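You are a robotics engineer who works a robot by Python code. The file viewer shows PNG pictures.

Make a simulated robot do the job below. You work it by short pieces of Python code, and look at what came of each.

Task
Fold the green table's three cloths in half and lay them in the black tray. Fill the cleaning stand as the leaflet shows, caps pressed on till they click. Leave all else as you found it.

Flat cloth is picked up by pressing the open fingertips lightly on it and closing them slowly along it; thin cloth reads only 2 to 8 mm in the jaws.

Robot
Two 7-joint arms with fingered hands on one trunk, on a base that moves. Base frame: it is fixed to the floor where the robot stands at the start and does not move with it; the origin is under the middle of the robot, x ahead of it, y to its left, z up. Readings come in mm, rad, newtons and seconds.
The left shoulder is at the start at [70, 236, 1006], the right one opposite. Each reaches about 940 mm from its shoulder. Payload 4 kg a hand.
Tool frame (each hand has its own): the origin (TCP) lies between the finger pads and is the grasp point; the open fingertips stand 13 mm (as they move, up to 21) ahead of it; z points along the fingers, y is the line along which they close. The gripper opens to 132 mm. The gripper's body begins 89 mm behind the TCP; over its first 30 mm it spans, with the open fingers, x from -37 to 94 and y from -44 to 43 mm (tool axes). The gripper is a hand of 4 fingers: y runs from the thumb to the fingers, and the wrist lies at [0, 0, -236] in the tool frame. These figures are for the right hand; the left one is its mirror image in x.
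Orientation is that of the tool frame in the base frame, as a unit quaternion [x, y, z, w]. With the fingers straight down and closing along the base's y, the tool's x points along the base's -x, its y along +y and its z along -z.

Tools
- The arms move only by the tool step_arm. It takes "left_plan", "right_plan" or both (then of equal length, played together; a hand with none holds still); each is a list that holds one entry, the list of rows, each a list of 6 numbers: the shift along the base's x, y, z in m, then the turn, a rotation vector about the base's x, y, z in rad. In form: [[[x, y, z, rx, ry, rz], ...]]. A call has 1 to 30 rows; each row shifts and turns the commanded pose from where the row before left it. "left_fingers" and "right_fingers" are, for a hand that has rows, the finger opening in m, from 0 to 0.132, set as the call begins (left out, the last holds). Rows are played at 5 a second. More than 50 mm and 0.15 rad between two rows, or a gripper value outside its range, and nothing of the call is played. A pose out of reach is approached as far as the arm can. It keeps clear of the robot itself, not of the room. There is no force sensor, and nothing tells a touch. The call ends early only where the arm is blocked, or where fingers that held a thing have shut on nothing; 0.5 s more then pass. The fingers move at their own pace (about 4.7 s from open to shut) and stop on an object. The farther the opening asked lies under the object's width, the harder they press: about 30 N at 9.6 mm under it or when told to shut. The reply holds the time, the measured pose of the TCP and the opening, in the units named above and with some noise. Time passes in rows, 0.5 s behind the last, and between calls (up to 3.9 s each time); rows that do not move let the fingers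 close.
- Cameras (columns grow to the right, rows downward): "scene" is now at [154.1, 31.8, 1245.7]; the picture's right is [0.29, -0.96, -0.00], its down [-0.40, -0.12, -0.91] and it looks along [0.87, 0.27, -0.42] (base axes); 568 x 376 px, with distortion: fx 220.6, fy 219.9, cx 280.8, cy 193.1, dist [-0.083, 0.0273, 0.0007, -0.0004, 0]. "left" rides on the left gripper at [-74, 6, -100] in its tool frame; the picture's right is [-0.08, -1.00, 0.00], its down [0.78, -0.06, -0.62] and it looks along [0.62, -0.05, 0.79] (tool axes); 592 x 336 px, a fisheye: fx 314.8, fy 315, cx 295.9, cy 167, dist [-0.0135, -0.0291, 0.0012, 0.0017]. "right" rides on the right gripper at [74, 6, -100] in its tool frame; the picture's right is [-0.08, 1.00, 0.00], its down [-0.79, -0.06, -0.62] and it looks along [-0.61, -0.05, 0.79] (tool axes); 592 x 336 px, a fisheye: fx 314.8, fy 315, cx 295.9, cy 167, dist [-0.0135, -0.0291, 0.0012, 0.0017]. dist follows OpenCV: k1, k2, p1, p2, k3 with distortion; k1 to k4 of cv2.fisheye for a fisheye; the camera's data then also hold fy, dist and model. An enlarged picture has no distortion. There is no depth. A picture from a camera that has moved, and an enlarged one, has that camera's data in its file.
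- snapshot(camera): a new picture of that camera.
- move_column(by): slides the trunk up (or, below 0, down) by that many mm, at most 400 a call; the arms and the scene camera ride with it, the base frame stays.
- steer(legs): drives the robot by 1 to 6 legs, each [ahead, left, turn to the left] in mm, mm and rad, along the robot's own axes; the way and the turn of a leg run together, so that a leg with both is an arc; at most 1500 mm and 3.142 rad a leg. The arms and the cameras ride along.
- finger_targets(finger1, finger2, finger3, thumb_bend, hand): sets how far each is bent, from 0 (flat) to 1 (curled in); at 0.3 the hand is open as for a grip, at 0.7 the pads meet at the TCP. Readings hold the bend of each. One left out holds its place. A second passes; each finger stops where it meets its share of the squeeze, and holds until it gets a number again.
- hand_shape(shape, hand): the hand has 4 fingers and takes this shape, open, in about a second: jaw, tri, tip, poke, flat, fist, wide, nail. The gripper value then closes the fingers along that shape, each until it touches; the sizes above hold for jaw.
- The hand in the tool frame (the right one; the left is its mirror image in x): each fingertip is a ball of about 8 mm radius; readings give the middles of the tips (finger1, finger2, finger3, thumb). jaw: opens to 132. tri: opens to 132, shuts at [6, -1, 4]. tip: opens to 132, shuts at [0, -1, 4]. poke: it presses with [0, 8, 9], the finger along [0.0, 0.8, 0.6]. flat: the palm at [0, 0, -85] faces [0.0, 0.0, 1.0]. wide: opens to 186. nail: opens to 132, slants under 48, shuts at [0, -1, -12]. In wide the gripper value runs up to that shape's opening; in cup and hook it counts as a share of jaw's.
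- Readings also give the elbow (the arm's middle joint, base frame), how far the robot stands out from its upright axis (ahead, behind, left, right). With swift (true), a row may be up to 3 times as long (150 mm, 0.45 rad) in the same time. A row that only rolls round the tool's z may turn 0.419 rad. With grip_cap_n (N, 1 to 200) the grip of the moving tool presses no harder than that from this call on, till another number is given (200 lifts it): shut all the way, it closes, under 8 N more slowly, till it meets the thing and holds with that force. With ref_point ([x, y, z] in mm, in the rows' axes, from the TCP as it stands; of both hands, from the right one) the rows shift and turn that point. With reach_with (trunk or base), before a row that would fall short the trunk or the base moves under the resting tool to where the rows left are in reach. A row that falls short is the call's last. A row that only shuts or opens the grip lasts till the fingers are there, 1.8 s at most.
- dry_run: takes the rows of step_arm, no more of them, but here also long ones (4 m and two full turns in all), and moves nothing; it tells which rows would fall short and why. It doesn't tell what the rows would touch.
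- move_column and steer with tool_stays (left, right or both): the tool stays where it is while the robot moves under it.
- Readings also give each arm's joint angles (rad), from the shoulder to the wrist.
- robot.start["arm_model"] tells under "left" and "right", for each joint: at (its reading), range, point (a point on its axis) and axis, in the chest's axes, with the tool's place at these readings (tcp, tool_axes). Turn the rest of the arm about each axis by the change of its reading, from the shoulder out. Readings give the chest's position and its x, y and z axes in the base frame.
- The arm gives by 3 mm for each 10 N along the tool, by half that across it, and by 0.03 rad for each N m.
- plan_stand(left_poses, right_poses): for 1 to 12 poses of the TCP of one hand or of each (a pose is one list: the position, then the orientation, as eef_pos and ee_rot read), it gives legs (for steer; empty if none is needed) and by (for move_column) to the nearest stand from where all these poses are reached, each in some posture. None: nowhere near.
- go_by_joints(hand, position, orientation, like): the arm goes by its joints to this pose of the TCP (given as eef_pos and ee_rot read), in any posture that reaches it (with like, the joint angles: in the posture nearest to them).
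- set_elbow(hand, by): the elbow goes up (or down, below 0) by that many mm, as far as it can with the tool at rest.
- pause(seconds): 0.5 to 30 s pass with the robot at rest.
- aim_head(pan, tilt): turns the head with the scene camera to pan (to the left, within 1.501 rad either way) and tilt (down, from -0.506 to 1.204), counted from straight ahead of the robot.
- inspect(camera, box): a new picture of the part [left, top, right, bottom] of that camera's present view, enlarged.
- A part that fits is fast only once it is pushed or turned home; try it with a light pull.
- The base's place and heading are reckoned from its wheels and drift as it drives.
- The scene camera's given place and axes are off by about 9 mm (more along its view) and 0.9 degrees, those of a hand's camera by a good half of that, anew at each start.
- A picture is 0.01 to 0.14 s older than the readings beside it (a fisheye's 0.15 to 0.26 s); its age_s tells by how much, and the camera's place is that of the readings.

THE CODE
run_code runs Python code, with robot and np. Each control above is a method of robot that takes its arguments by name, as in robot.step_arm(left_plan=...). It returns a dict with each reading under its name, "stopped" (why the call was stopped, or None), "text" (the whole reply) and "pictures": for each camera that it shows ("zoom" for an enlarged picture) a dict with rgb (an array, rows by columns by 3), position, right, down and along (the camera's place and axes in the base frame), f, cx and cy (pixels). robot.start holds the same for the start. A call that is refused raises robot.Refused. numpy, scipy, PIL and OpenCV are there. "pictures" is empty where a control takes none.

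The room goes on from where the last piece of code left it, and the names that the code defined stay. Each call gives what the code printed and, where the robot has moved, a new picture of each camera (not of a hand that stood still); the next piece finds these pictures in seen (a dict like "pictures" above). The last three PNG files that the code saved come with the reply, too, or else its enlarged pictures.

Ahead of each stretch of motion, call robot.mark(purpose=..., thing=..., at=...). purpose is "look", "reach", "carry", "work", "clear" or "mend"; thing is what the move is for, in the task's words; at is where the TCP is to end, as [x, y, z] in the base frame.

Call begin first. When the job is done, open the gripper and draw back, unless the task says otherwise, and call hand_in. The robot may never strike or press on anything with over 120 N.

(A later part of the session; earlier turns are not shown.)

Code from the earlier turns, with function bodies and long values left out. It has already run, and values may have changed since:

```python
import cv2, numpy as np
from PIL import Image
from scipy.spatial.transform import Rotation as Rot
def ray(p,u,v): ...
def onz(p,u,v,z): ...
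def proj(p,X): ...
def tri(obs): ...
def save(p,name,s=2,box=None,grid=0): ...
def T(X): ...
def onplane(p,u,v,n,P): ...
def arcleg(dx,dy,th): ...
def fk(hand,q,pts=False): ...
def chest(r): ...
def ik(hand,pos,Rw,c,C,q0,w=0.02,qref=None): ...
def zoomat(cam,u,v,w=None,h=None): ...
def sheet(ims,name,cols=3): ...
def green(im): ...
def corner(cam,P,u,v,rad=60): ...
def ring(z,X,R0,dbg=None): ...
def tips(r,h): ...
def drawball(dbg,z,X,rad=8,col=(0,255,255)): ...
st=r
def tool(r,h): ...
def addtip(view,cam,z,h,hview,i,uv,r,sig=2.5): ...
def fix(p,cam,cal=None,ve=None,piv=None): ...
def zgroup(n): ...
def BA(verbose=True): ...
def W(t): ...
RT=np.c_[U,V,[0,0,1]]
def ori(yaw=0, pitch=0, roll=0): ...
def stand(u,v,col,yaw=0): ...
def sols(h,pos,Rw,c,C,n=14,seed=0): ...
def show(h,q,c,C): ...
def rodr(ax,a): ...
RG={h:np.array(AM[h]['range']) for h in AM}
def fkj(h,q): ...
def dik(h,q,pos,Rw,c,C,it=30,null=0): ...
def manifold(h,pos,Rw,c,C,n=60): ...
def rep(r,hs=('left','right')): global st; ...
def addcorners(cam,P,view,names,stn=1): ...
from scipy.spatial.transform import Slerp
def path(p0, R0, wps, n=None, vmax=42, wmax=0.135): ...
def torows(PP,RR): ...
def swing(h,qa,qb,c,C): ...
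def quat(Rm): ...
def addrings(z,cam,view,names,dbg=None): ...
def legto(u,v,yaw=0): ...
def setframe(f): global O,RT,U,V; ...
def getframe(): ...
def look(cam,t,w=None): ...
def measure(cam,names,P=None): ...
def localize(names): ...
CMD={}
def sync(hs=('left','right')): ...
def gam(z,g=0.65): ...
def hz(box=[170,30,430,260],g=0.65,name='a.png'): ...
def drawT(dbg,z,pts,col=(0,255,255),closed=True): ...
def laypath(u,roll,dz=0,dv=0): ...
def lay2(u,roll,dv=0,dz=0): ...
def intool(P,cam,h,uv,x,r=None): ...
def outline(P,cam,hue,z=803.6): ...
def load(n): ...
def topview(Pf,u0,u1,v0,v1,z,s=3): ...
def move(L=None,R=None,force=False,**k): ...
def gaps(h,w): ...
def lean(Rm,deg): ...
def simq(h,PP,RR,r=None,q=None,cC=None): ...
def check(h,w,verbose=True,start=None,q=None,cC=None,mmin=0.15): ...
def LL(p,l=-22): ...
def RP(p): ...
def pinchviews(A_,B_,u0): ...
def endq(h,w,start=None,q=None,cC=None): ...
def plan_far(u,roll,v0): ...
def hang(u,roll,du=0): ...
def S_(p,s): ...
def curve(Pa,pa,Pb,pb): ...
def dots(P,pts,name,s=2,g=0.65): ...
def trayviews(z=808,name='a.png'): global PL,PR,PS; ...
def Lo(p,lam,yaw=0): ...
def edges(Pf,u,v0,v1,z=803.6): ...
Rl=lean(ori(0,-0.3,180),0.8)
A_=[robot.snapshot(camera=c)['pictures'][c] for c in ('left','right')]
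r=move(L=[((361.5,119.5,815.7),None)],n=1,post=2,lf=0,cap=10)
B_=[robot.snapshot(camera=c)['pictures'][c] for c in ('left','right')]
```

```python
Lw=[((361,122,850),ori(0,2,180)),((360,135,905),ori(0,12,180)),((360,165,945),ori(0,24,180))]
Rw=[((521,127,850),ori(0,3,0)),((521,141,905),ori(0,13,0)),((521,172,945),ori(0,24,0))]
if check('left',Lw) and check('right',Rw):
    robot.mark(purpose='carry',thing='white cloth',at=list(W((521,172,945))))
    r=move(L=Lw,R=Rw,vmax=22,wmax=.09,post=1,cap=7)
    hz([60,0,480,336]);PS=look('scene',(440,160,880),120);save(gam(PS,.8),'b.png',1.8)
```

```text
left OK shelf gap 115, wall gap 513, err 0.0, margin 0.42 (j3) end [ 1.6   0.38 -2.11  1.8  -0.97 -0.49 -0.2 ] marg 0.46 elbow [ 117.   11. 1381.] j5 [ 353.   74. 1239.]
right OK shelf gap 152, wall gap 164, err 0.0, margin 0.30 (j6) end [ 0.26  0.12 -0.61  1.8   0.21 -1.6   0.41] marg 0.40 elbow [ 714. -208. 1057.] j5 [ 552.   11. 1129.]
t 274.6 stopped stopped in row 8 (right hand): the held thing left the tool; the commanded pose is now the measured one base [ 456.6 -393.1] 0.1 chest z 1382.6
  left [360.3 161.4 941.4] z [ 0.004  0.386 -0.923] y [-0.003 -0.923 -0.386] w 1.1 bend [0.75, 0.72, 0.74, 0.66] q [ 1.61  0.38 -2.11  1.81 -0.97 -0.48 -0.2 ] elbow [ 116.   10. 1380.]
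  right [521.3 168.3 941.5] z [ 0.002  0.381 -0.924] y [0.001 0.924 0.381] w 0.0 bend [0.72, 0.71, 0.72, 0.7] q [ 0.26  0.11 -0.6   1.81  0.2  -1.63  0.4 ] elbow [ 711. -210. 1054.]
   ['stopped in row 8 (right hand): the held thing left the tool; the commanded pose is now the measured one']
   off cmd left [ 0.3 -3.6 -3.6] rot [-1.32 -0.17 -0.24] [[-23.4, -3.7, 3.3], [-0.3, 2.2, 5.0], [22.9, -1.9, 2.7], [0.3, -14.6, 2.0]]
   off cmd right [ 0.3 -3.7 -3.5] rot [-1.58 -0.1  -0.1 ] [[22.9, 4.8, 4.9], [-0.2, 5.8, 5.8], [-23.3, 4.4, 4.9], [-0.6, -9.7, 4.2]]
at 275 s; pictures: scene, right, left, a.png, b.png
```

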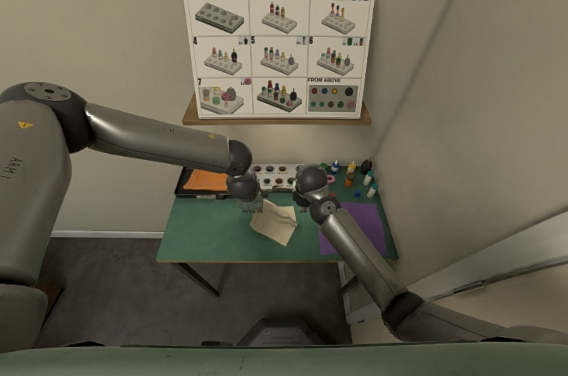

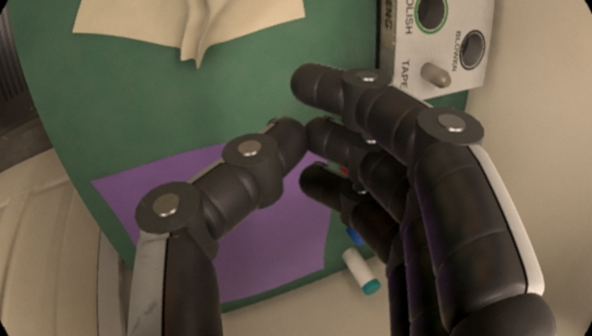

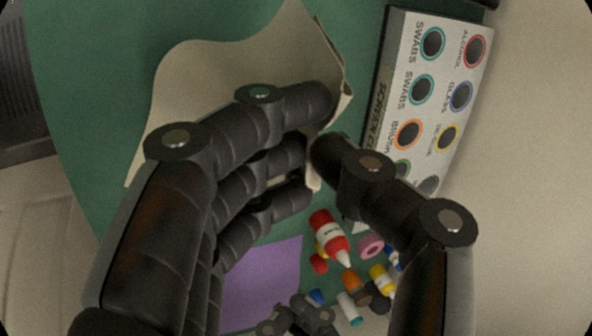

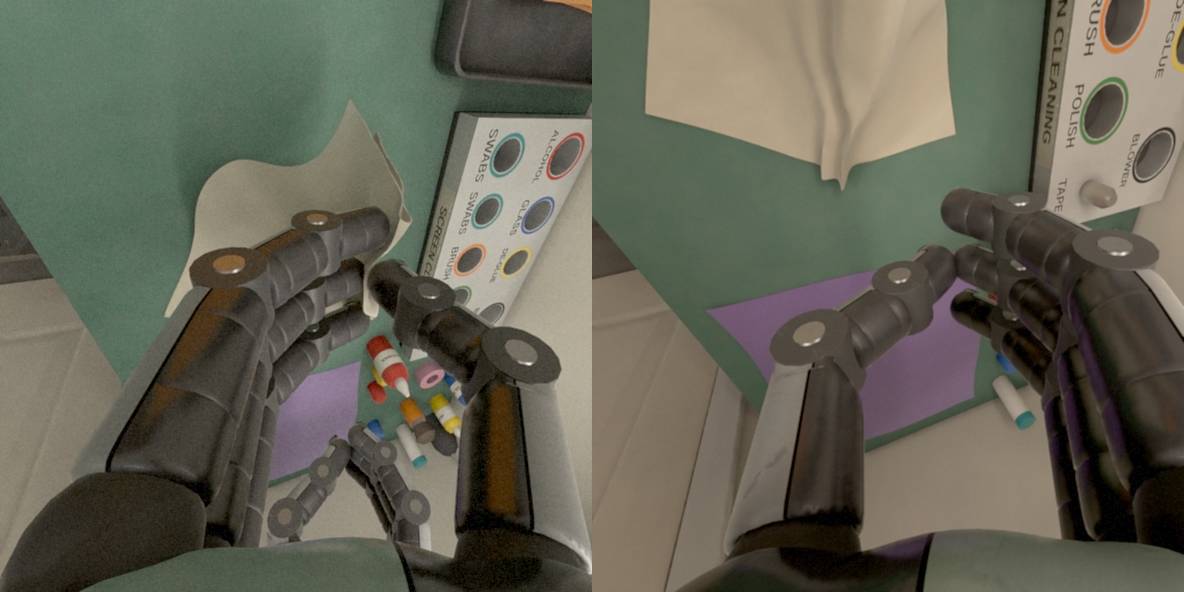

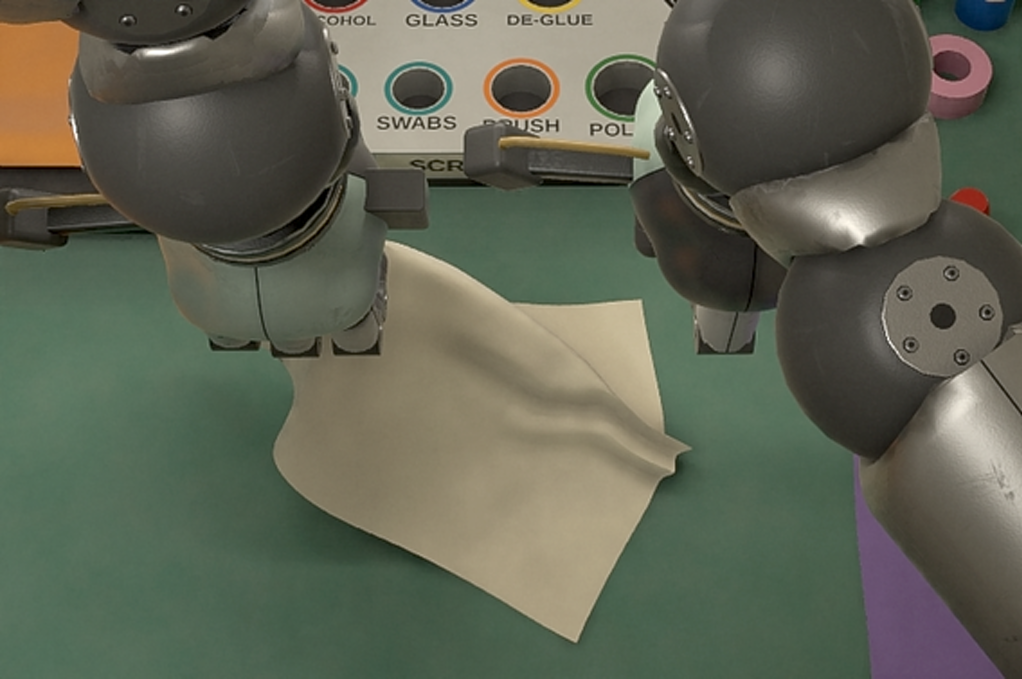

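```python
PS=look('scene',(460,130,830),80);PR=fix(robot.inspect(camera='right',box=[40,0,340,80])['pictures']['zoom'],'right')
save(gam(PS,1.2),'a.png',2,grid=50);save(gam(PR,1.1),'b.png',1.7,grid=50)
sheet([topview(PS,330,560,0,260,803.6,s=2.5),topview(PR,330,560,0,260,803.6,s=2.5)],'c.png',2)
```

```text
at 275 s; pictures: a.png, b.png, c.png
```

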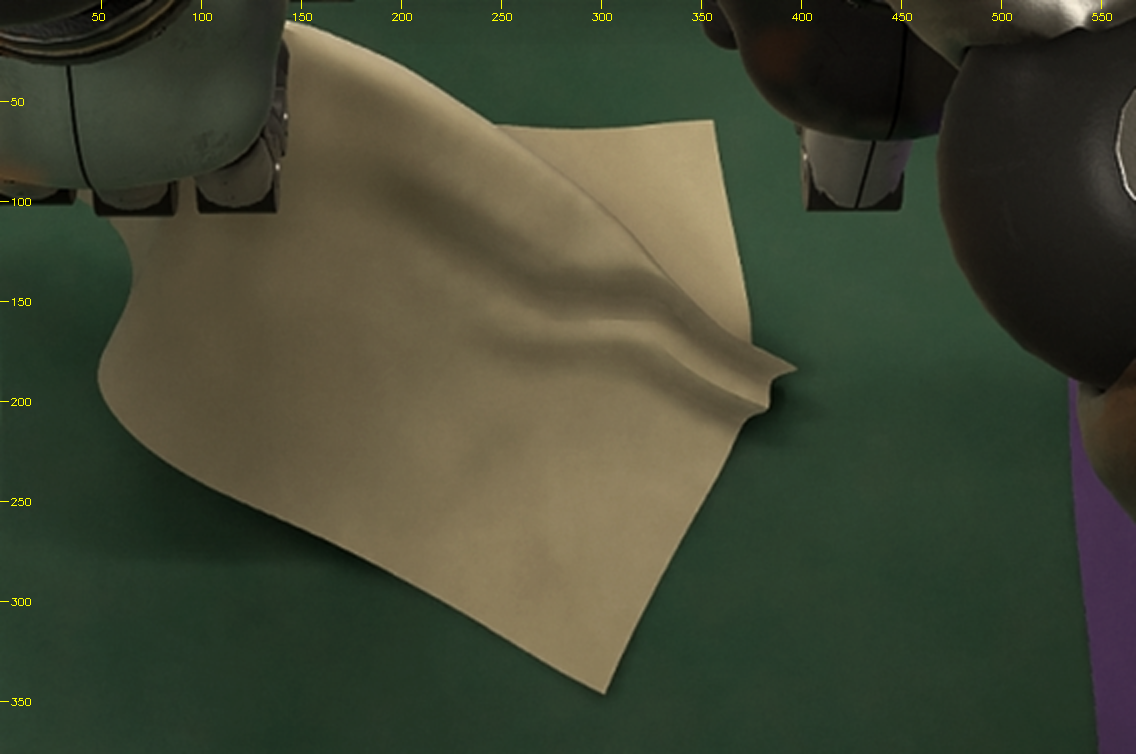

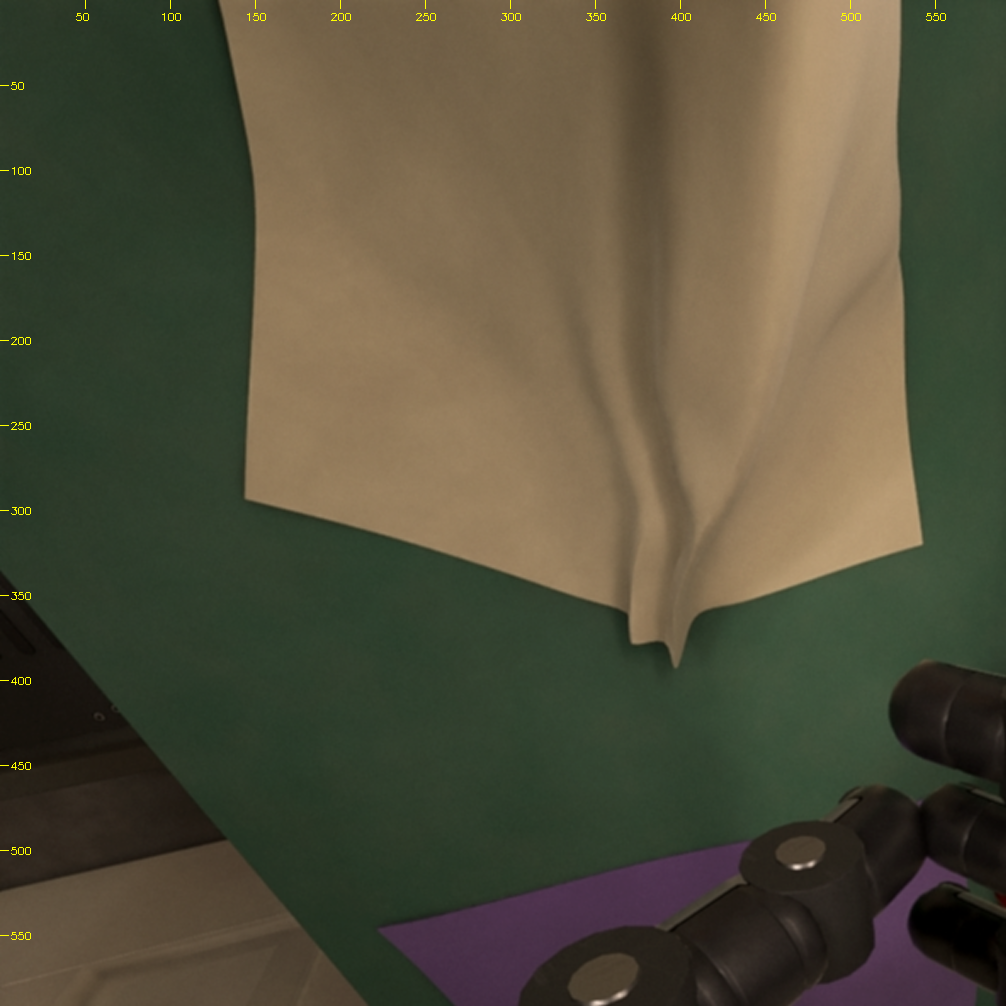

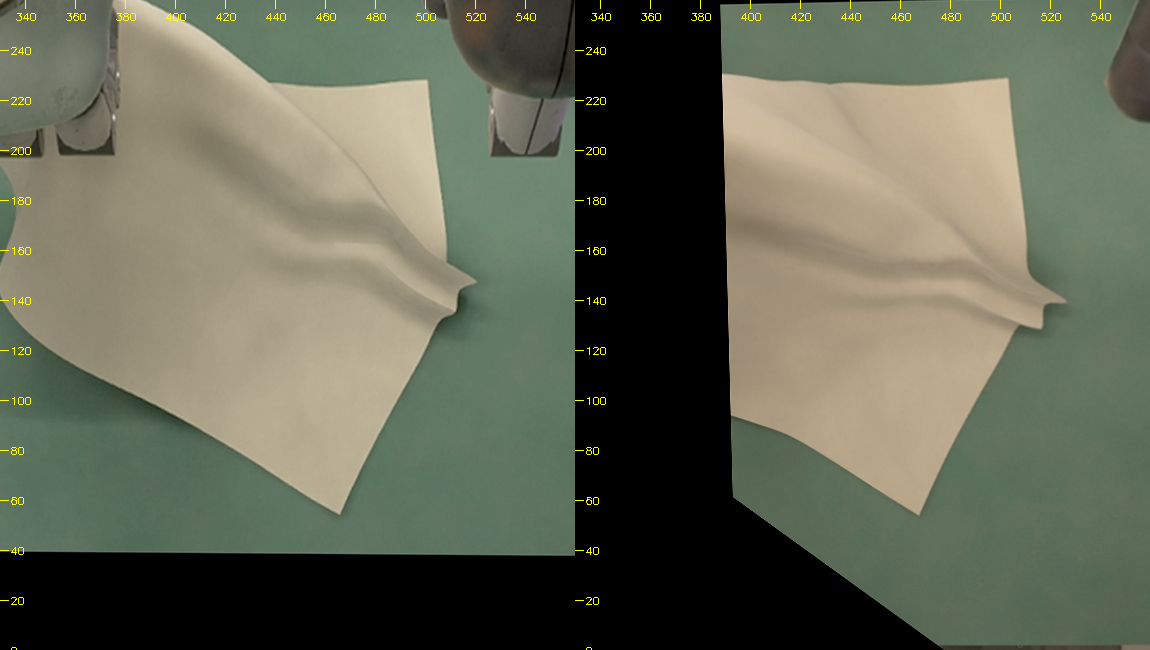

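```python
for nm,obs in dict(nr=[(PS,302,346),(PR,144,293)],fr=[(PS,355,60),(PR,542,320)],peak=[(PS,397,184),(PR,397,392)],peak2=[(PS,383,203),(PR,371,378)],val=[(PS,385,190),(PR,391,378)],nfoot=[(PS,372,210),(PR,369,360)]).items():
    X,e=tri(obs);print(nm,T(X).round(1),e)
print('main crest');curve(PR,[(398,350),(410,315),(425,280),(445,230),(462,150),(478,60),(485,5)],PS,[(397,184),(365,167),(340,145),(322,122),(295,95),(250,65),(200,33),(145,10)])
print('near crest');curve(PR,[(371,360),(374,320),(376,295),(365,250),(350,200)],PS,[(383,203),(350,190),(325,172),(305,168),(270,168),(245,163)])
```

```text
nr [466.6  54.4 804.5] [0.8, 0.8]
fr [500.8 225.4 809.2] [1.4, 1.4]
peak [519.1 138.4 822.1] [1.2, 1.2]
peak2 [511.2 128.5 819.1] [0.9, 0.9]
val [513.2 137.6 816.8] [1.4, 1.4]
nfoot [505.9 130.3 807.2] [0.7, 0.7]
main crest
[498.5 144.1 833.7] [0.0, 0.0]
[482.1 150.7 854.2] [0.0, 0.0]
[469.8 156.9 870.1] [0.1, 0.1]
[456.3 165.1 878.4] [0.0, 0.0]
[439.3 170.7 891.3] [0.0, 0.0]
[425.7 174.1 902.4] [0.3, 0.3]
[419.1 175.  909. ] [0.1, 0.1]
near crest
[504.3 131.4 817.9] [0.0, 0.0]
[486.4 137.8 825.5] [0.0, 0.0]
[476.5 141.4 830.6] [0.1, 0.1]
[460.8 141.9 833.2] [0.1, 0.1]
[445.5 141.3 836.4] [0.0, 0.0]
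at 275 s; pictures: none, as the robot has not moved
```

```python
Rg=Rot.from_euler('z',-16,degrees=True).as_matrix()@lean(ori(0,0,0),28);M=RT.T@Rg;zt=M[:,2];print(M.round(2))
g=np.array([469,151,826.])-5*zt
Rw=[((520,155,915),Rot.from_euler('z',-8,degrees=True).as_matrix()@lean(ori(0,11,0),14)),(g-50*zt,Rg),(g,Rg)]
if check('right',Rw):
    robot.mark(purpose='mend',thing='white cloth',at=list(W(g)))
    r=move(R=Rw,vmax=14,wmax=.08,rf=56,cap=200)
    PS=look('scene',(460,140,850),80);ZR=robot.inspect(camera='right',box=[130,0,470,300])['pictures']['zoom']
    sheet([gam(PS,1.1),gam(ZR,1)],'a.png',2)
```

```text
[[-0.85  0.28 -0.45]
 [ 0.24  0.96  0.13]
 [ 0.47  0.   -0.88]]
right BAD shelf gap 137, wall gap 169, err 48.9, margin 0.00 (j2) end [ 0.18 -0.4   0.24  1.44 -0.22 -1.47  0.31] marg 0.00 elbow [ 562. -235. 1071.] j5 [ 596.   42. 1032.]
at 275 s; pictures: none, as the robot has not moved
```

```python
for yaw,le,p in [(-16,28,10),(-8,24,8),(0,24,8),(-8,20,0),(0,20,0),(-8,26,14)]:
    Rg=Rot.from_euler('z',yaw,degrees=True).as_matrix()@lean(ori(0,p,0),le);zt=(RT.T@Rg)[:,2];g=np.array([469,151,826.])-5*zt
    Rw=[((520,155,915),Rot.from_euler('z',yaw/2,degrees=True).as_matrix()@lean(ori(0,11+p/2,0),le/2)),(g-50*zt,Rg),(g,Rg)]
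    print(yaw,le,p,end=' ');check('right',Rw)
```

```text
-16 28 10 right BAD shelf gap 153, wall gap 169, err 13.4, margin 0.00 (j2) end [ 0.06 -0.29  0.05  1.53 -0.48 -1.26  0.72] marg 0.11 elbow [ 593. -271. 1052.] j5 [ 597.    9. 1025.]
-8 24 8 right BAD shelf gap 149, wall gap 169, err 0.1, margin 0.00 (j2) end [ 0.12 -0.35  0.08  1.48 -0.3  -1.4   0.39] marg 0.06 elbow [ 575. -252. 1061.] j5 [ 579.   28. 1035.]
0 24 8 right BAD shelf gap 145, wall gap 169, err 12.6, margin 0.00 (j2) end [ 0.16 -0.39  0.14  1.45 -0.17 -1.46  0.09] marg 0.01 elbow [ 561. -241. 1070.] j5 [ 572.   39. 1040.]
-8 20 0 right BAD shelf gap 125, wall gap 169, err 0.0, margin 0.05 (j2) end [ 0.23 -0.35  0.01  1.37  0.14 -1.54  0.06] marg 0.05 elbow [ 571. -219. 1072.] j5 [ 545.   61. 1054.]
0 20 0 right BAD shelf gap 118, wall gap 169, err 0.0, margin 0.05 (j2) end [ 0.27 -0.35  0.03  1.33  0.15 -1.58 -0.09] marg 0.05 elbow [ 572. -207. 1076.] j5 [ 545.   73. 1055.]
-8 26 14 right BAD shelf gap 154, wall gap 169, err 4.0, margin 0.00 (j2) end [ 0.06 -0.28  0.03  1.54 -0.45 -1.26  0.58] marg 0.12 elbow [ 594. -273. 1051.] j5 [ 593.    8. 1026.]
at 275 s; pictures: none, as the robot has not moved
```

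```python
yaw,le,p=-10,22,2
Rg=Rot.from_euler('z',yaw,degrees=True).as_matrix()@lean(ori(0,p,0),le);zt=(RT.T@Rg)[:,2];g=np.array([470,151,826.])-5*zt
Rw=[((520,155,915),Rot.from_euler('z',yaw/2,degrees=True).as_matrix()@lean(ori(0,11+p/2,0),le/2)),(g-50*zt,Rg),(g,Rg)]
move(R=Rw,vmax=14,wmax=.08,dry=True)
robot.mark(purpose='mend',thing='white cloth',at=list(W(g)))
r=move(R=Rw,vmax=14,wmax=.08,rf=56,cap=200,force=True)
PS=look('scene',(460,140,850),80);ZR=robot.inspect(camera='right',box=[130,0,470,300])['pictures']['zoom']
sheet([gam(PS,1.1),gam(ZR,1)],'a.png',2)
```

```text
12 rows right hand would fall short: row 6, 7, 8, 9, 10, 11, 12 (row 6: the arm would meet the robot's body; short by 15.0 mm and 0.07 rad; another posture of the arm reaches the last pose; with reach_with the robot looks for a place from which the rows are in reach)
right fingertips at the last pose, as now bent (base frame): [[908.0, 161.0, 835.0], [929.0, 157.0, 825.0], [949.0, 147.0, 817.0], [926.0, 143.0, 827.0]]
t 278.0 stopped None base [ 456.6 -393. ] 0.1 chest z 1382.7
  right [514.4 151.2 904.7] z [-0.224  0.186 -0.957] y [0.148 0.977 0.155] w 55.2 bend [0.53, 0.53, 0.53, 0.53] q [ 0.23 -0.14 -0.38  1.64  0.92 -1.69 -0.39] elbow [ 630. -216. 1057.]
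   off cmd right [42.5  0.7 74.1] rot [ 5.68 -8.65  1.44] [[23.4, 34.6, 4.4], [0.0, 36.2, 5.0], [-23.1, 36.2, 5.5], [-0.2, -37.3, 3.9]]
at 278 s; pictures: scene, right, a.png
```

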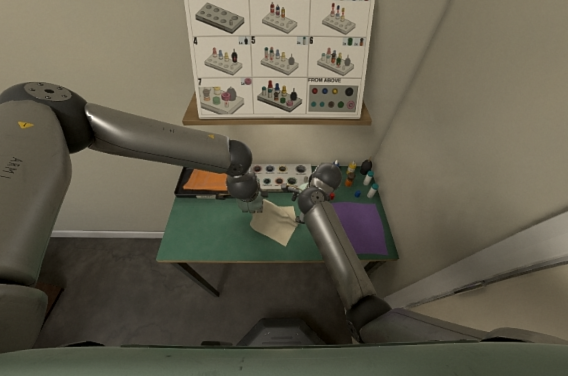

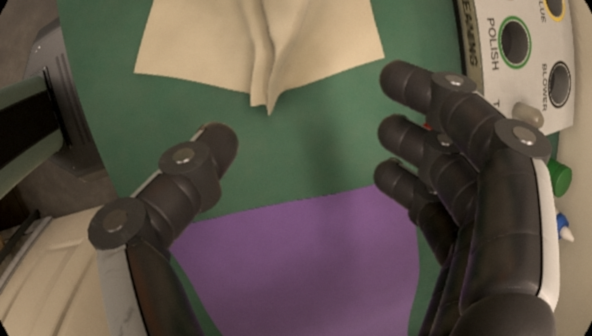

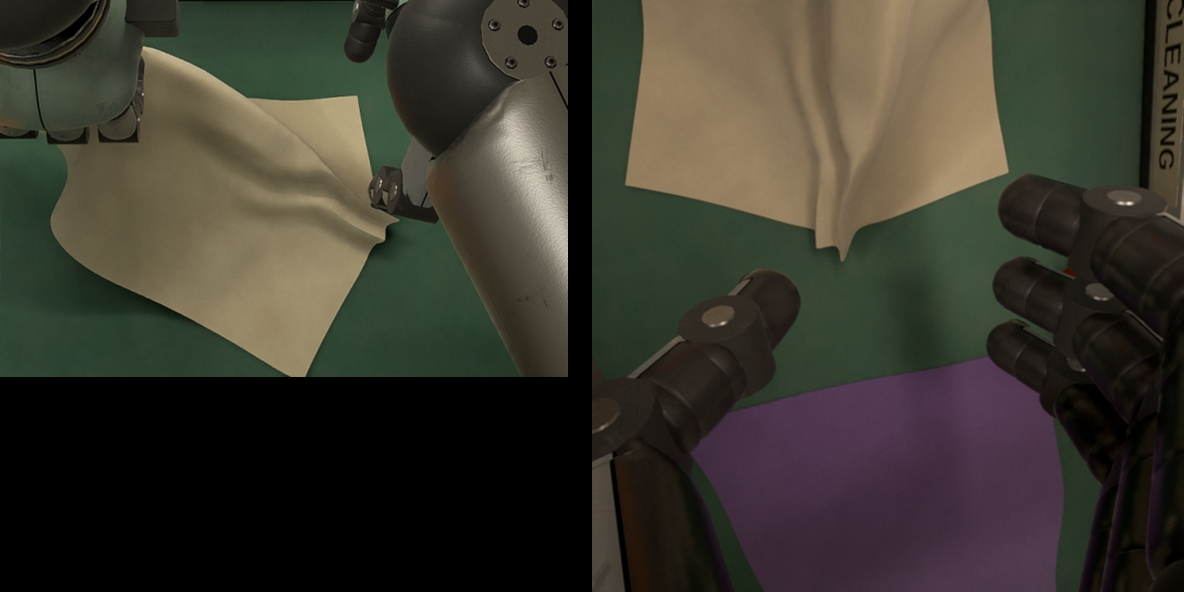

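```python
print(r['text'][:600]);sync(['right'])
c,C=chest(st);p,Rm=tool(st,'right')
for q in manifold('right',p,Rm,c,C,80):
    if -1.3<q[2]<0.6:
        print(show('right',q,c,C));check('right',[(g-45*zt,Rg),(g,Rg)],q=q)
```

```text
clock: 278.0
left_eef_pos: [820.2, 176.3, 941.5]
left_ee_rot: [0.978, -0.067, 0.015, -0.196]
left_width: 1.1
left_shape: jaw
left_bend: [0.75, 0.72, 0.74, 0.66]
left_fingertips: [[-23.4, -3.7, 3.3], [-0.3, 2.2, 5.0], [22.9, -1.9, 2.7], [0.3, -14.6, 2.0]]
left_joint angles: [1.613, 0.38, -2.11, 1.81, -0.972, -0.473, -0.195]
left_elbow: [558.0, 58.9, 1380.9]
right_eef_pos: [971.9, 145.6, 904.7]
right_ee_rot: [0.13, 0.981, 0.094, -0.113]
right_width: 55.2
right_shape: jaw
right_bend: [0.53, 0.53, 0.53, 0.53]
right_fingertips: [[23.4, 34.6, 4.4], [0.0, 36.2, 5.0], [-23.1, 36.2, 5.5], [-0.2, -37.3,
[ 0.93  0.48 -1.18  1.56 -1.27 -0.57  2.49] marg 0.20 elbow [ 825.  -59. 1199.] j5 [ 611.  125. 1193.]
right BAD shelf gap 102, wall gap 52, err 0.0, margin 0.21 (j5) end [ 0.84  0.38 -1.22  1.29 -1.04 -0.4   2.29] marg 0.43 elbow [ 794.  -68. 1169.] j5 [ 608.  136. 1109.]
[ 0.71  0.37 -0.82  1.51 -1.45 -0.78  2.36] marg 0.02 elbow [ 795.  -90. 1146.] j5 [ 623.  131. 1181.]
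right BAD shelf gap 101, wall gap 67, err 0.0, margin 0.07 (j5) end [ 0.75  0.35 -1.04  1.27 -1.11 -0.5   2.2 ] marg 0.36 elbow [ 784.  -84. 1148.] j5 [ 614.  137. 1103.]
[ 0.35 -0.1  -0.5   1.51  1.47 -1.76 -0.8 ] marg 0.00 elbow [ 640. -178. 1070.] j5 [ 503.   63. 1122.]
right BAD shelf gap 136, wall gap 242, err 11.9, margin 0.00 (j2) end [ 0.21 -0.4   0.02  1.39  0.48 -1.48 -0.26] marg 0.00 elbow [ 555. -224. 1077.] j5 [ 531.   56. 1060.]
[ 0.25 -0.14 -0.38  1.61  0.97 -1.69 -0.43] marg 0.26 elbow [ 629. -211. 1059.] j5 [ 524.   43. 1119.]
right BAD shelf gap 136, wall gap 249, err 4.1, margin 0.00 (j2) end [ 0.21 -0.4   0.03  1.4   0.42 -1.49 -0.2 ] marg 0.00 elbow [ 555. -226. 1076.] j5 [ 532.   54. 1059.]
[ 0.2  -0.17 -0.3   1.66  0.63 -1.67 -0.18] marg 0.23 elbow [ 624. -227. 1054.] j5 [ 541.   35. 1115.]
right BAD shelf gap 136, wall gap 254, err 0.1, margin 0.01 (j2) end [ 0.2  -0.39  0.03  1.41  0.29 -1.49 -0.09] marg 0.01 elbow [ 559. -229. 1074.] j5 [ 539.   51. 1056.]
[ 0.15 -0.24 -0.09  1.69 -0.16 -1.66  0.39] marg 0.16 elbow [ 606. -241. 1055.] j5 [ 584.   35. 1106.]
right BAD shelf gap 136, wall gap 271, err 0.0, margin 0.03 (j2) end [ 0.19 -0.35  0.08  1.42 -0.19 -1.5   0.34] marg 0.05 elbow [ 573. -231. 1068.] j5 [ 569.   50. 1043.]
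[ 0.21 -0.31  0.11  1.63 -0.85 -1.68  0.89] marg 0.10 elbow [ 589. -224. 1064.] j5 [ 617.   55. 1100.]
right BAD shelf gap 136, wall gap 263, err 0.0, margin 0.02 (j2) end [ 0.24 -0.28  0.12  1.35 -0.76 -1.46  0.87] marg 0.12 elbow [ 598. -213. 1065.] j5 [ 606.   67. 1034.]
[ 0.3  -0.36  0.27  1.54 -1.35 -1.73  1.27] marg 0.04 elbow [ 576. -196. 1079.] j5 [ 632.   79. 1097.]
right BAD shelf gap 136, wall gap 248, err 0.1, margin 0.03 (j2) end [ 0.29 -0.2   0.08  1.29 -1.03 -1.39  1.18] marg 0.20 elbow [ 623. -195. 1066.] j5 [ 622.   85. 1035.]
at 278 s; pictures: none, as the robot has not moved
```

```python
def simbase(h,u,v,yaw=0,col=None,steps=12):
    c0,C0=chest(st);col=(c0[2]-1006) if col is None else col;c1,C1=stand(u,v,col,yaw);q=np.array(st[h+'_joint angles']);p,Rm=tool(st,h);sl=Slerp([0,1],Rot.from_matrix([C0,C1]));lo,hi=RG[h].T;mg=9
    for t in np.linspace(0,1,steps):
        q,e=dik(h,q,p,Rm,c0+(c1-c0)*t,sl(t).as_matrix());mg=min(mg,np.minimum(q-lo,hi-q).min())
    print(h,'err %.1f minmargin %.2f'%(e,mg),show(h,q,c1,C1));return q,(c1,C1)
Rg=Rot.from_euler('z',-12,degrees=True).as_matrix()@lean(ori(0,2,0),25);zt=(RT.T@Rg)[:,2];g=np.array([470,151,826.])-5*zt
for u in (380,340,300):
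    print(u);simbase('left',u,-392);q,cC=simbase('right',u,-392);check('right',[(g-45*zt,Rg),(g,Rg)],q=q,cC=cC)
```

```text
380
left err 0.0 minmargin 0.42 [ 1.57  0.18 -2.06  1.67 -1.04 -0.44 -0.1 ] marg 0.42 elbow [ 111.   26. 1370.] j5 [ 355.   74. 1238.]
right err 0.0 minmargin 0.25 [ 0.2  -0.09 -0.22  1.69  0.89 -1.74 -0.51] marg 0.26 elbow [ 578. -220. 1051.] j5 [ 518.   48. 1117.]
right BAD shelf gap 136, wall gap 293, err 6.3, margin 0.00 (j2) end [ 0.24 -0.4   0.22  1.45  0.69 -1.55 -0.62] marg 0.00 elbow [ 487. -212. 1078.] j5 [ 518.   68. 1063.]
340
left err 0.0 minmargin 0.39 [ 1.55  0.07 -2.03  1.58 -1.07 -0.42 -0.07] marg 0.39 elbow [ 108.   27. 1364.] j5 [ 356.   72. 1238.]
right err 0.0 minmargin 0.24 [ 0.2  -0.07 -0.12  1.71  0.86 -1.77 -0.58] marg 0.24 elbow [ 547. -220. 1050.] j5 [ 514.   52. 1116.]
right BAD shelf gap 136, wall gap 293, err 0.0, margin 0.04 (j2) end [ 0.29 -0.36  0.27  1.43  0.88 -1.59 -0.84] marg 0.04 elbow [ 461. -196. 1078.] j5 [ 504.   82. 1066.]
300
left err 0.0 minmargin 0.37 [ 1.53 -0.03 -2.01  1.48 -1.1  -0.39 -0.06] marg 0.37 elbow [ 106.   25. 1358.] j5 [ 357.   70. 1238.]
right err 0.0 minmargin 0.21 [ 0.21 -0.06 -0.02  1.71  0.84 -1.79 -0.65] marg 0.21 elbow [ 515. -218. 1050.] j5 [ 510.   56. 1116.]
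right BAD shelf gap 136, wall gap 293, err 0.0, margin 0.09 (j2) end [ 0.31 -0.31  0.33  1.43  0.84 -1.64 -0.86] marg 0.09 elbow [ 439. -191. 1074.] j5 [ 502.   84. 1063.]
at 278 s; pictures: none, as the robot has not moved
```

```python
Rg=Rot.from_euler('z',-32,degrees=True).as_matrix()@lean(ori(0,0.5,0),2);g=np.array([491,144,819.3])
Rw=[((502,148,868),Rot.from_euler('z',-28,degrees=True).as_matrix()@lean(ori(0,3,0),4)),((492,144.5,838),Rg),(g,Rg)]
ok=check('right',Rw)
def inreach(L=None,R=None,**k):
    ws={h:[(W(t),Rm) for t,Rm in w] for h,w in (('left',L),('right',R)) if w is not None};n=max(len(path(*CMD[h],w,**k)[0])-1 for h,w in ws.items())
    t=robot.dry_run(**{h+'_plan':[torows(*path(*CMD[h],w,n=n,**k))] for h,w in ws.items()})['text'];print(t.split('\n')[0]);return 'every row is in reach' in t
if ok and inreach(R=Rw,vmax=16,wmax=.1):
    robot.mark(purpose='mend',thing='white cloth',at=list(W(g)))
    r=move(R=Rw,vmax=16,wmax=.1,rf=46)
    PS=look('scene',(460,140,850),80);ZR=robot.inspect(camera='right',box=[130,0,470,300])['pictures']['zoom']
    sheet([gam(PS,1.1),gam(ZR,1)],'a.png',2)
```

```text
right OK shelf gap 130, wall gap 231, err 0.1, margin 0.18 (j2) end [ 0.37 -0.22 -0.47  1.17  0.98 -1.56  0.09] marg 0.18 elbow [ 600. -176. 1080.] j5 [ 462.   68. 1056.]
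right hand would fall short: row 7 (row 7: the arm would meet the robot's body; short by 12.0 mm and 0.035 rad; another posture of the arm reaches the last pose; with reach_with the robot looks for a place from which the rows are in reach)
at 278 s; pictures: scene
```

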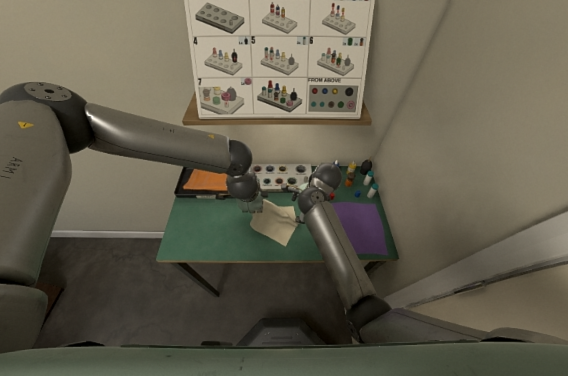

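```python
for le in (0,-2,-4):
    Rg=lean(ori(-32,0.5,0),le);g=np.array([491,144,819.3])
    Rw=[((502,148,868),lean(ori(-26,3,0),le)),((492,144.5,838),Rg),(g,Rg)]
    print(le,end=' ');check('right',Rw);inreach(R=Rw,vmax=16,wmax=.1)
```

```text
0 right OK shelf gap 125, wall gap 224, err 0.1, margin 0.19 (j2) end [ 0.39 -0.21 -0.51  1.13  0.98 -1.58  0.12] marg 0.19 elbow [ 602. -169. 1083.] j5 [ 457.   71. 1054.]
right hand would fall short: row 7 (row 7: the arm would meet the robot's body; short by 4.0 mm and 0.017 rad; another posture of the arm reaches the last pose; with reach_with the robot looks for a place from which the rows are in reach)
-2 right OK shelf gap 125, wall gap 220, err 0.1, margin 0.20 (j2) end [ 0.41 -0.2  -0.56  1.11  0.98 -1.59  0.16] marg 0.20 elbow [ 604. -164. 1085.] j5 [ 451.   70. 1052.]
right hand would fall short: row 8 (row 8: the arm would meet the robot's body; short by 12.0 mm and 0.0 rad; another posture of the arm reaches the last pose; with reach_with the robot looks for a place from which the rows are in reach)
-4 right OK shelf gap 125, wall gap 217, err 0.1, margin 0.21 (j2) end [ 0.43 -0.19 -0.61  1.1   0.97 -1.61  0.21] marg 0.21 elbow [ 607. -160. 1086.] j5 [ 447.   69. 1050.]
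right hand would fall short: row 8 (row 8: the arm would meet the robot's body; short by 6.0 mm and 0.0 rad; another posture of the arm reaches the last pose; with reach_with the robot looks for a place from which the rows are in reach)
at 278 s; pictures: scene
```

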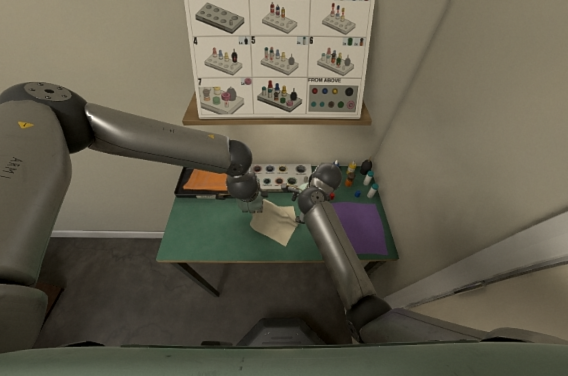

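```python
Rg=ori(-32,0.5,0);g=np.array([491,144,819.3])
Rw=[((502,148,868),ori(-26,3,0)),((492,144.5,838),Rg),(g,Rg)]
pl=T(CMD['left'][0])
inreach(R=Rw,L=[(pl+[-30,0,0],None),(pl+[-50,0,0],None)],vmax=16,wmax=.1)
inreach(R=[(np.array(t)+[0,-60,0],Rm) for t,Rm in Rw],vmax=16,wmax=.1)
for u in (400,):
    simbase('left',u,-392);q,cC=simbase('right',u,-392);check('right',Rw,q=q,cC=cC)
```

```text
right hand would fall short: row 7 (row 7: the arm would meet the robot's body; short by 4.0 mm and 0.017 rad; another posture of the arm reaches the last pose; with reach_with the robot looks for a place from which the rows are in reach)
every row is in reach
left err 0.0 minmargin 0.44 [ 1.58  0.23 -2.07  1.71 -1.02 -0.45 -0.13] marg 0.44 elbow [ 112.   24. 1373.] j5 [ 354.   74. 1238.]
right err 0.0 minmargin 0.25 [ 0.21 -0.1  -0.26  1.68  0.9  -1.73 -0.47] marg 0.28 elbow [ 593. -219. 1052.] j5 [ 520.   46. 1117.]
right OK shelf gap 125, wall gap 249, err 0.0, margin 0.21 (j6) end [ 0.35 -0.11 -0.47  1.25  0.96 -1.63  0.08] marg 0.29 elbow [ 583. -177. 1070.] j5 [ 454.   73. 1050.]
at 278 s; pictures: scene
```

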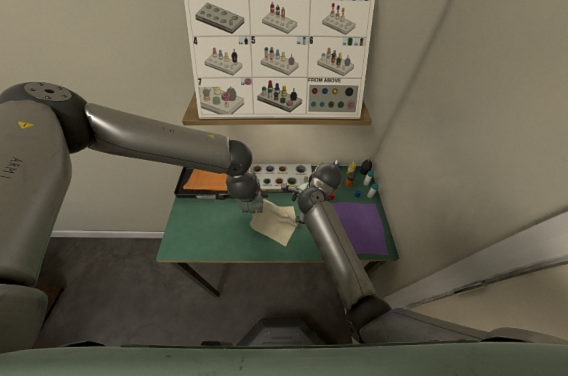

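```python
sync(['left'])
Lw=[((345,164,921),ori(0,19,180)),((331,167,898),ori(0,15,180))]
Rw=[((510,148,880),lean(ori(-14,5,0),4)),((497,146,856),ori(-20,0.5,0))]
if check('left',Lw) and check('right',Rw) and inreach(L=Lw,R=Rw,vmax=14,wmax=.08):
    robot.mark(purpose='mend',thing='white cloth',at=list(W((491,144,819))))
    r=move(L=Lw,R=Rw,vmax=14,wmax=.08,rf=46,post=1)
    PS=look('scene',(450,130,830),80);PR=fix(robot.inspect(camera='right',box=[100,0,500,260])['pictures']['zoom'],'right')
    save(gam(PS,1.2),'a.png',2,grid=50);save(gam(PR,1.1),'b.png',1.7,grid=50)
    sheet([topview(PS,330,560,0,260,803.6,s=2.5),topview(PR,330,560,0,260,803.6,s=2.5)],'c.png',2)
```

```text
left OK shelf gap 122, wall gap 519, err 0.0, margin 0.42 (j3) end [ 1.55  0.4  -2.14  1.64 -0.9  -0.3  -0.36] marg 0.42 elbow [ 109.    8. 1359.] j5 [ 323.  108. 1204.]
right OK shelf gap 126, wall gap 226, err 0.1, margin 0.25 (j6) end [ 0.43 -0.12 -0.62  1.25  1.   -1.74 -0.03] marg 0.26 elbow [ 630. -158. 1082.] j5 [ 468.   72. 1078.]
every row is in reach
t 279.8 stopped None base [ 456.6 -393.1] 0.1 chest z 1382.7
  left [331.2 166.6 898. ] z [-0.003  0.258 -0.966] y [-0.004 -0.966 -0.258] w 1.1 bend [0.75, 0.72, 0.74, 0.66] q [ 1.55  0.4  -2.13  1.66 -0.92 -0.32 -0.35] elbow [ 107.    6. 1359.]
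  right [496.5 147.  856.2] z [-0.001  0.01  -1.   ] y [0.342 0.94  0.009] w 46.2 bend [0.56, 0.56, 0.56, 0.56] q [ 0.42 -0.11 -0.63  1.27  1.   -1.75 -0.02] elbow [ 633. -160. 1080.]
   off cmd left [ 0.2 -0.4  0. ] rot [-0.04  0.22 -0.21] [[-23.4, -3.7, 3.3], [-0.3, 2.2, 5.0], [22.9, -1.9, 2.7], [0.3, -14.6, 2.0]]
   off cmd right [-0.5  1.   0.2] rot [ 0.11  0.22 -0.02] [[23.1, 30.6, 5.1], [-0.6, 30.0, 4.8], [-22.8, 30.9, 4.5], [-0.2, -32.2, 3.1]]
at 281 s; pictures: scene, right, left, a.png, b.png, c.png
```

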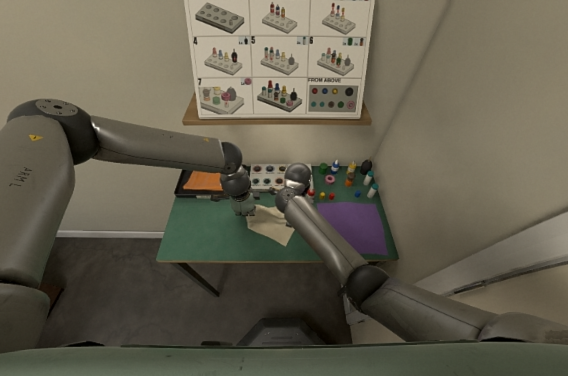

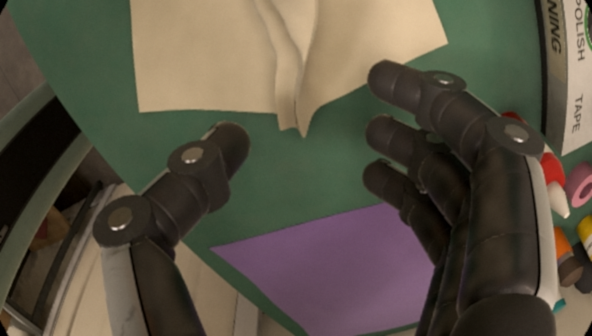

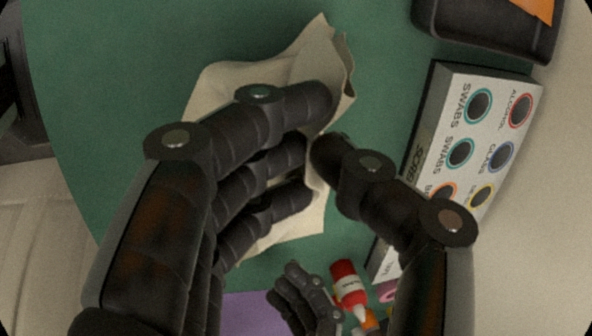

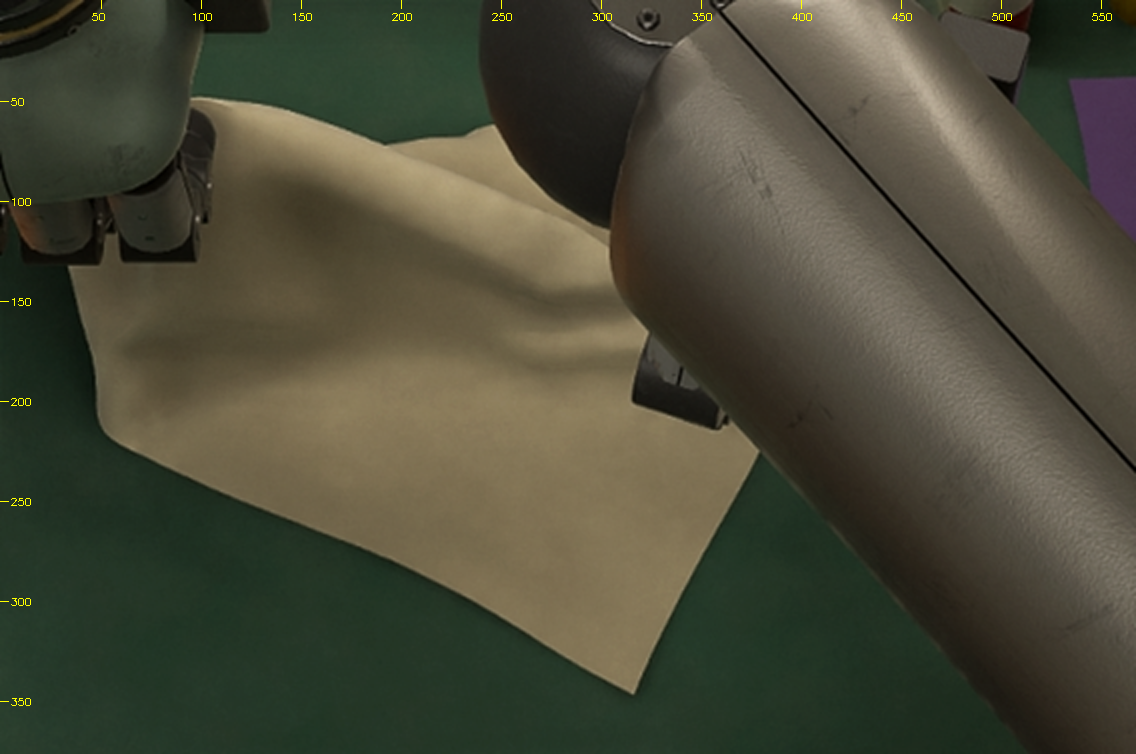

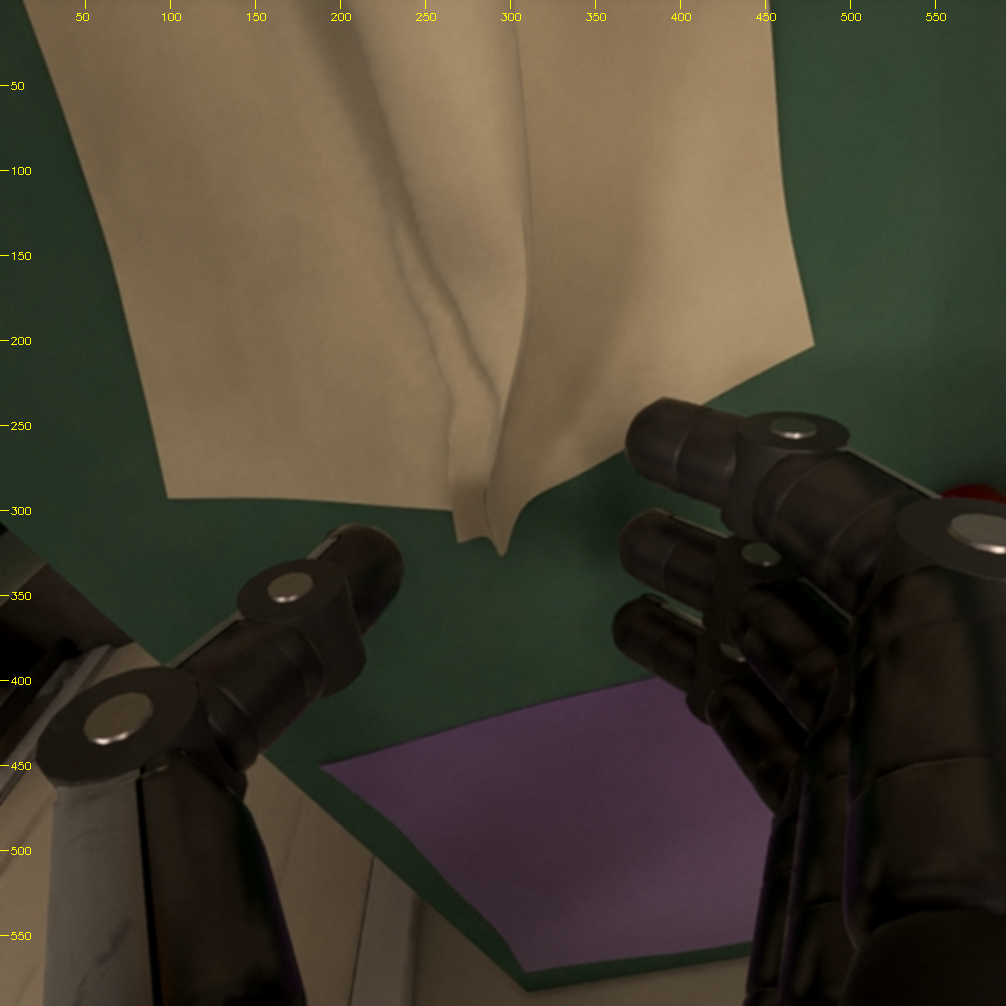

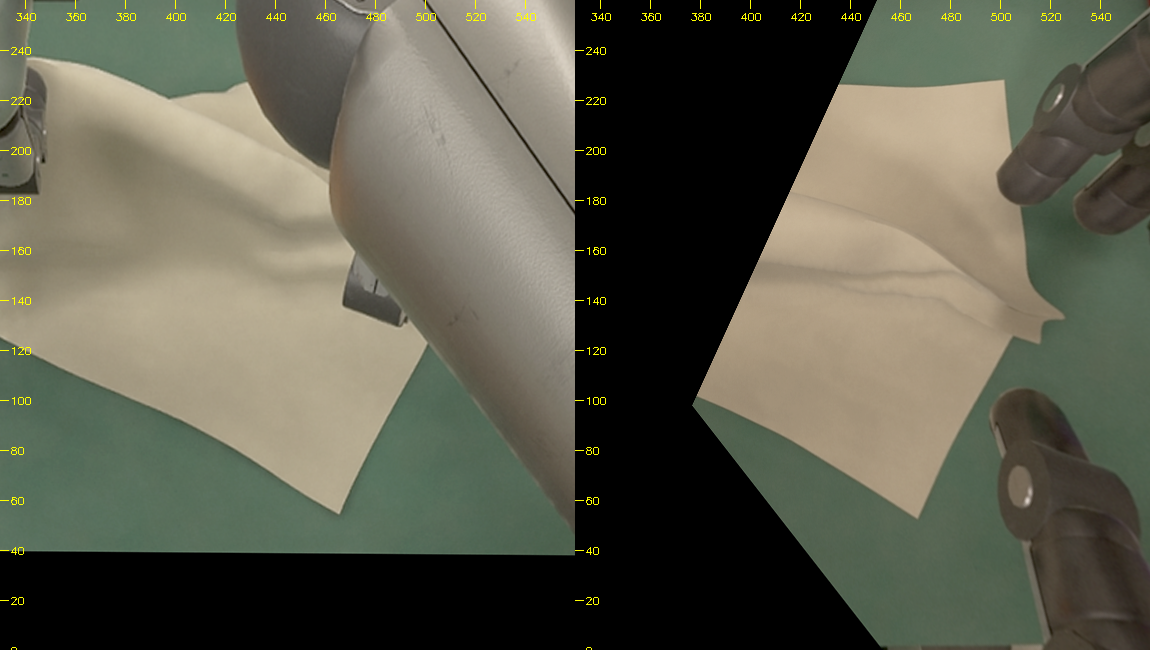

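```python
Rw=[((485,146.5,832),ori(-22,0.8,0)),((483.5,146.5,816.2),None)]
if check('right',Rw) and inreach(R=Rw,vmax=12):
    r=move(R=Rw,vmax=12)
    r=move(R=[(Rw[-1][0],None)],n=1,post=8,rf=0,cap=7)
    hz([130,0,470,300],g=.8);B_=[robot.snapshot(camera=c)['pictures'][c] for c in ('left','right')]
    Image.fromarray(topview(fix(B_[1],'right'),400,560,20,260,803.6,s=3)).save('b.png')
```

```text
right OK shelf gap 130, wall gap 247, err 0.0, margin 0.18 (j2) end [ 0.39 -0.22 -0.5   1.13  0.89 -1.56  0.04] marg 0.18 elbow [ 600. -170. 1083.] j5 [ 456.   70. 1052.]
every row is in reach
t 285.9 stopped None base [ 456.6 -393. ] 0.1 chest z 1382.7
  right [482.5 147.1 817.2] z [ 0.001  0.012 -1.   ] y [0.373 0.928 0.012] w 46.4 bend [0.56, 0.56, 0.56, 0.56] q [ 0.33 -0.15 -0.47  1.26  0.34 -1.61  0.52] elbow [ 624. -186. 1069.]
   off cmd right [-1.   0.6  1. ] rot [-0.06  0.21  0.09] [[23.1, 30.6, 5.1], [-0.6, 30.0, 4.8], [-22.8, 30.9, 4.5], [-0.2, -32.2, 3.1]]
t 290.6 stopped None base [ 456.6 -393. ] 0.1 chest z 1382.6
  right [482.7 147.1 816.7] z [ 0.003  0.012 -1.   ] y [0.373 0.928 0.012] w 4.2 bend [0.74, 0.73, 0.74, 0.63] q [ 0.33 -0.15 -0.47  1.25  0.34 -1.61  0.52] elbow [ 624. -187. 1069.]
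   off cmd right [-0.8  0.6  0.5] rot [-0.07  0.1   0.09] [[23.3, -3.1, 3.5], [0.6, -1.1, 4.0], [-23.5, -2.9, 3.9], [0.0, -19.2, 2.1]]
at 291 s; pictures: scene, right, a.png, b.png
```

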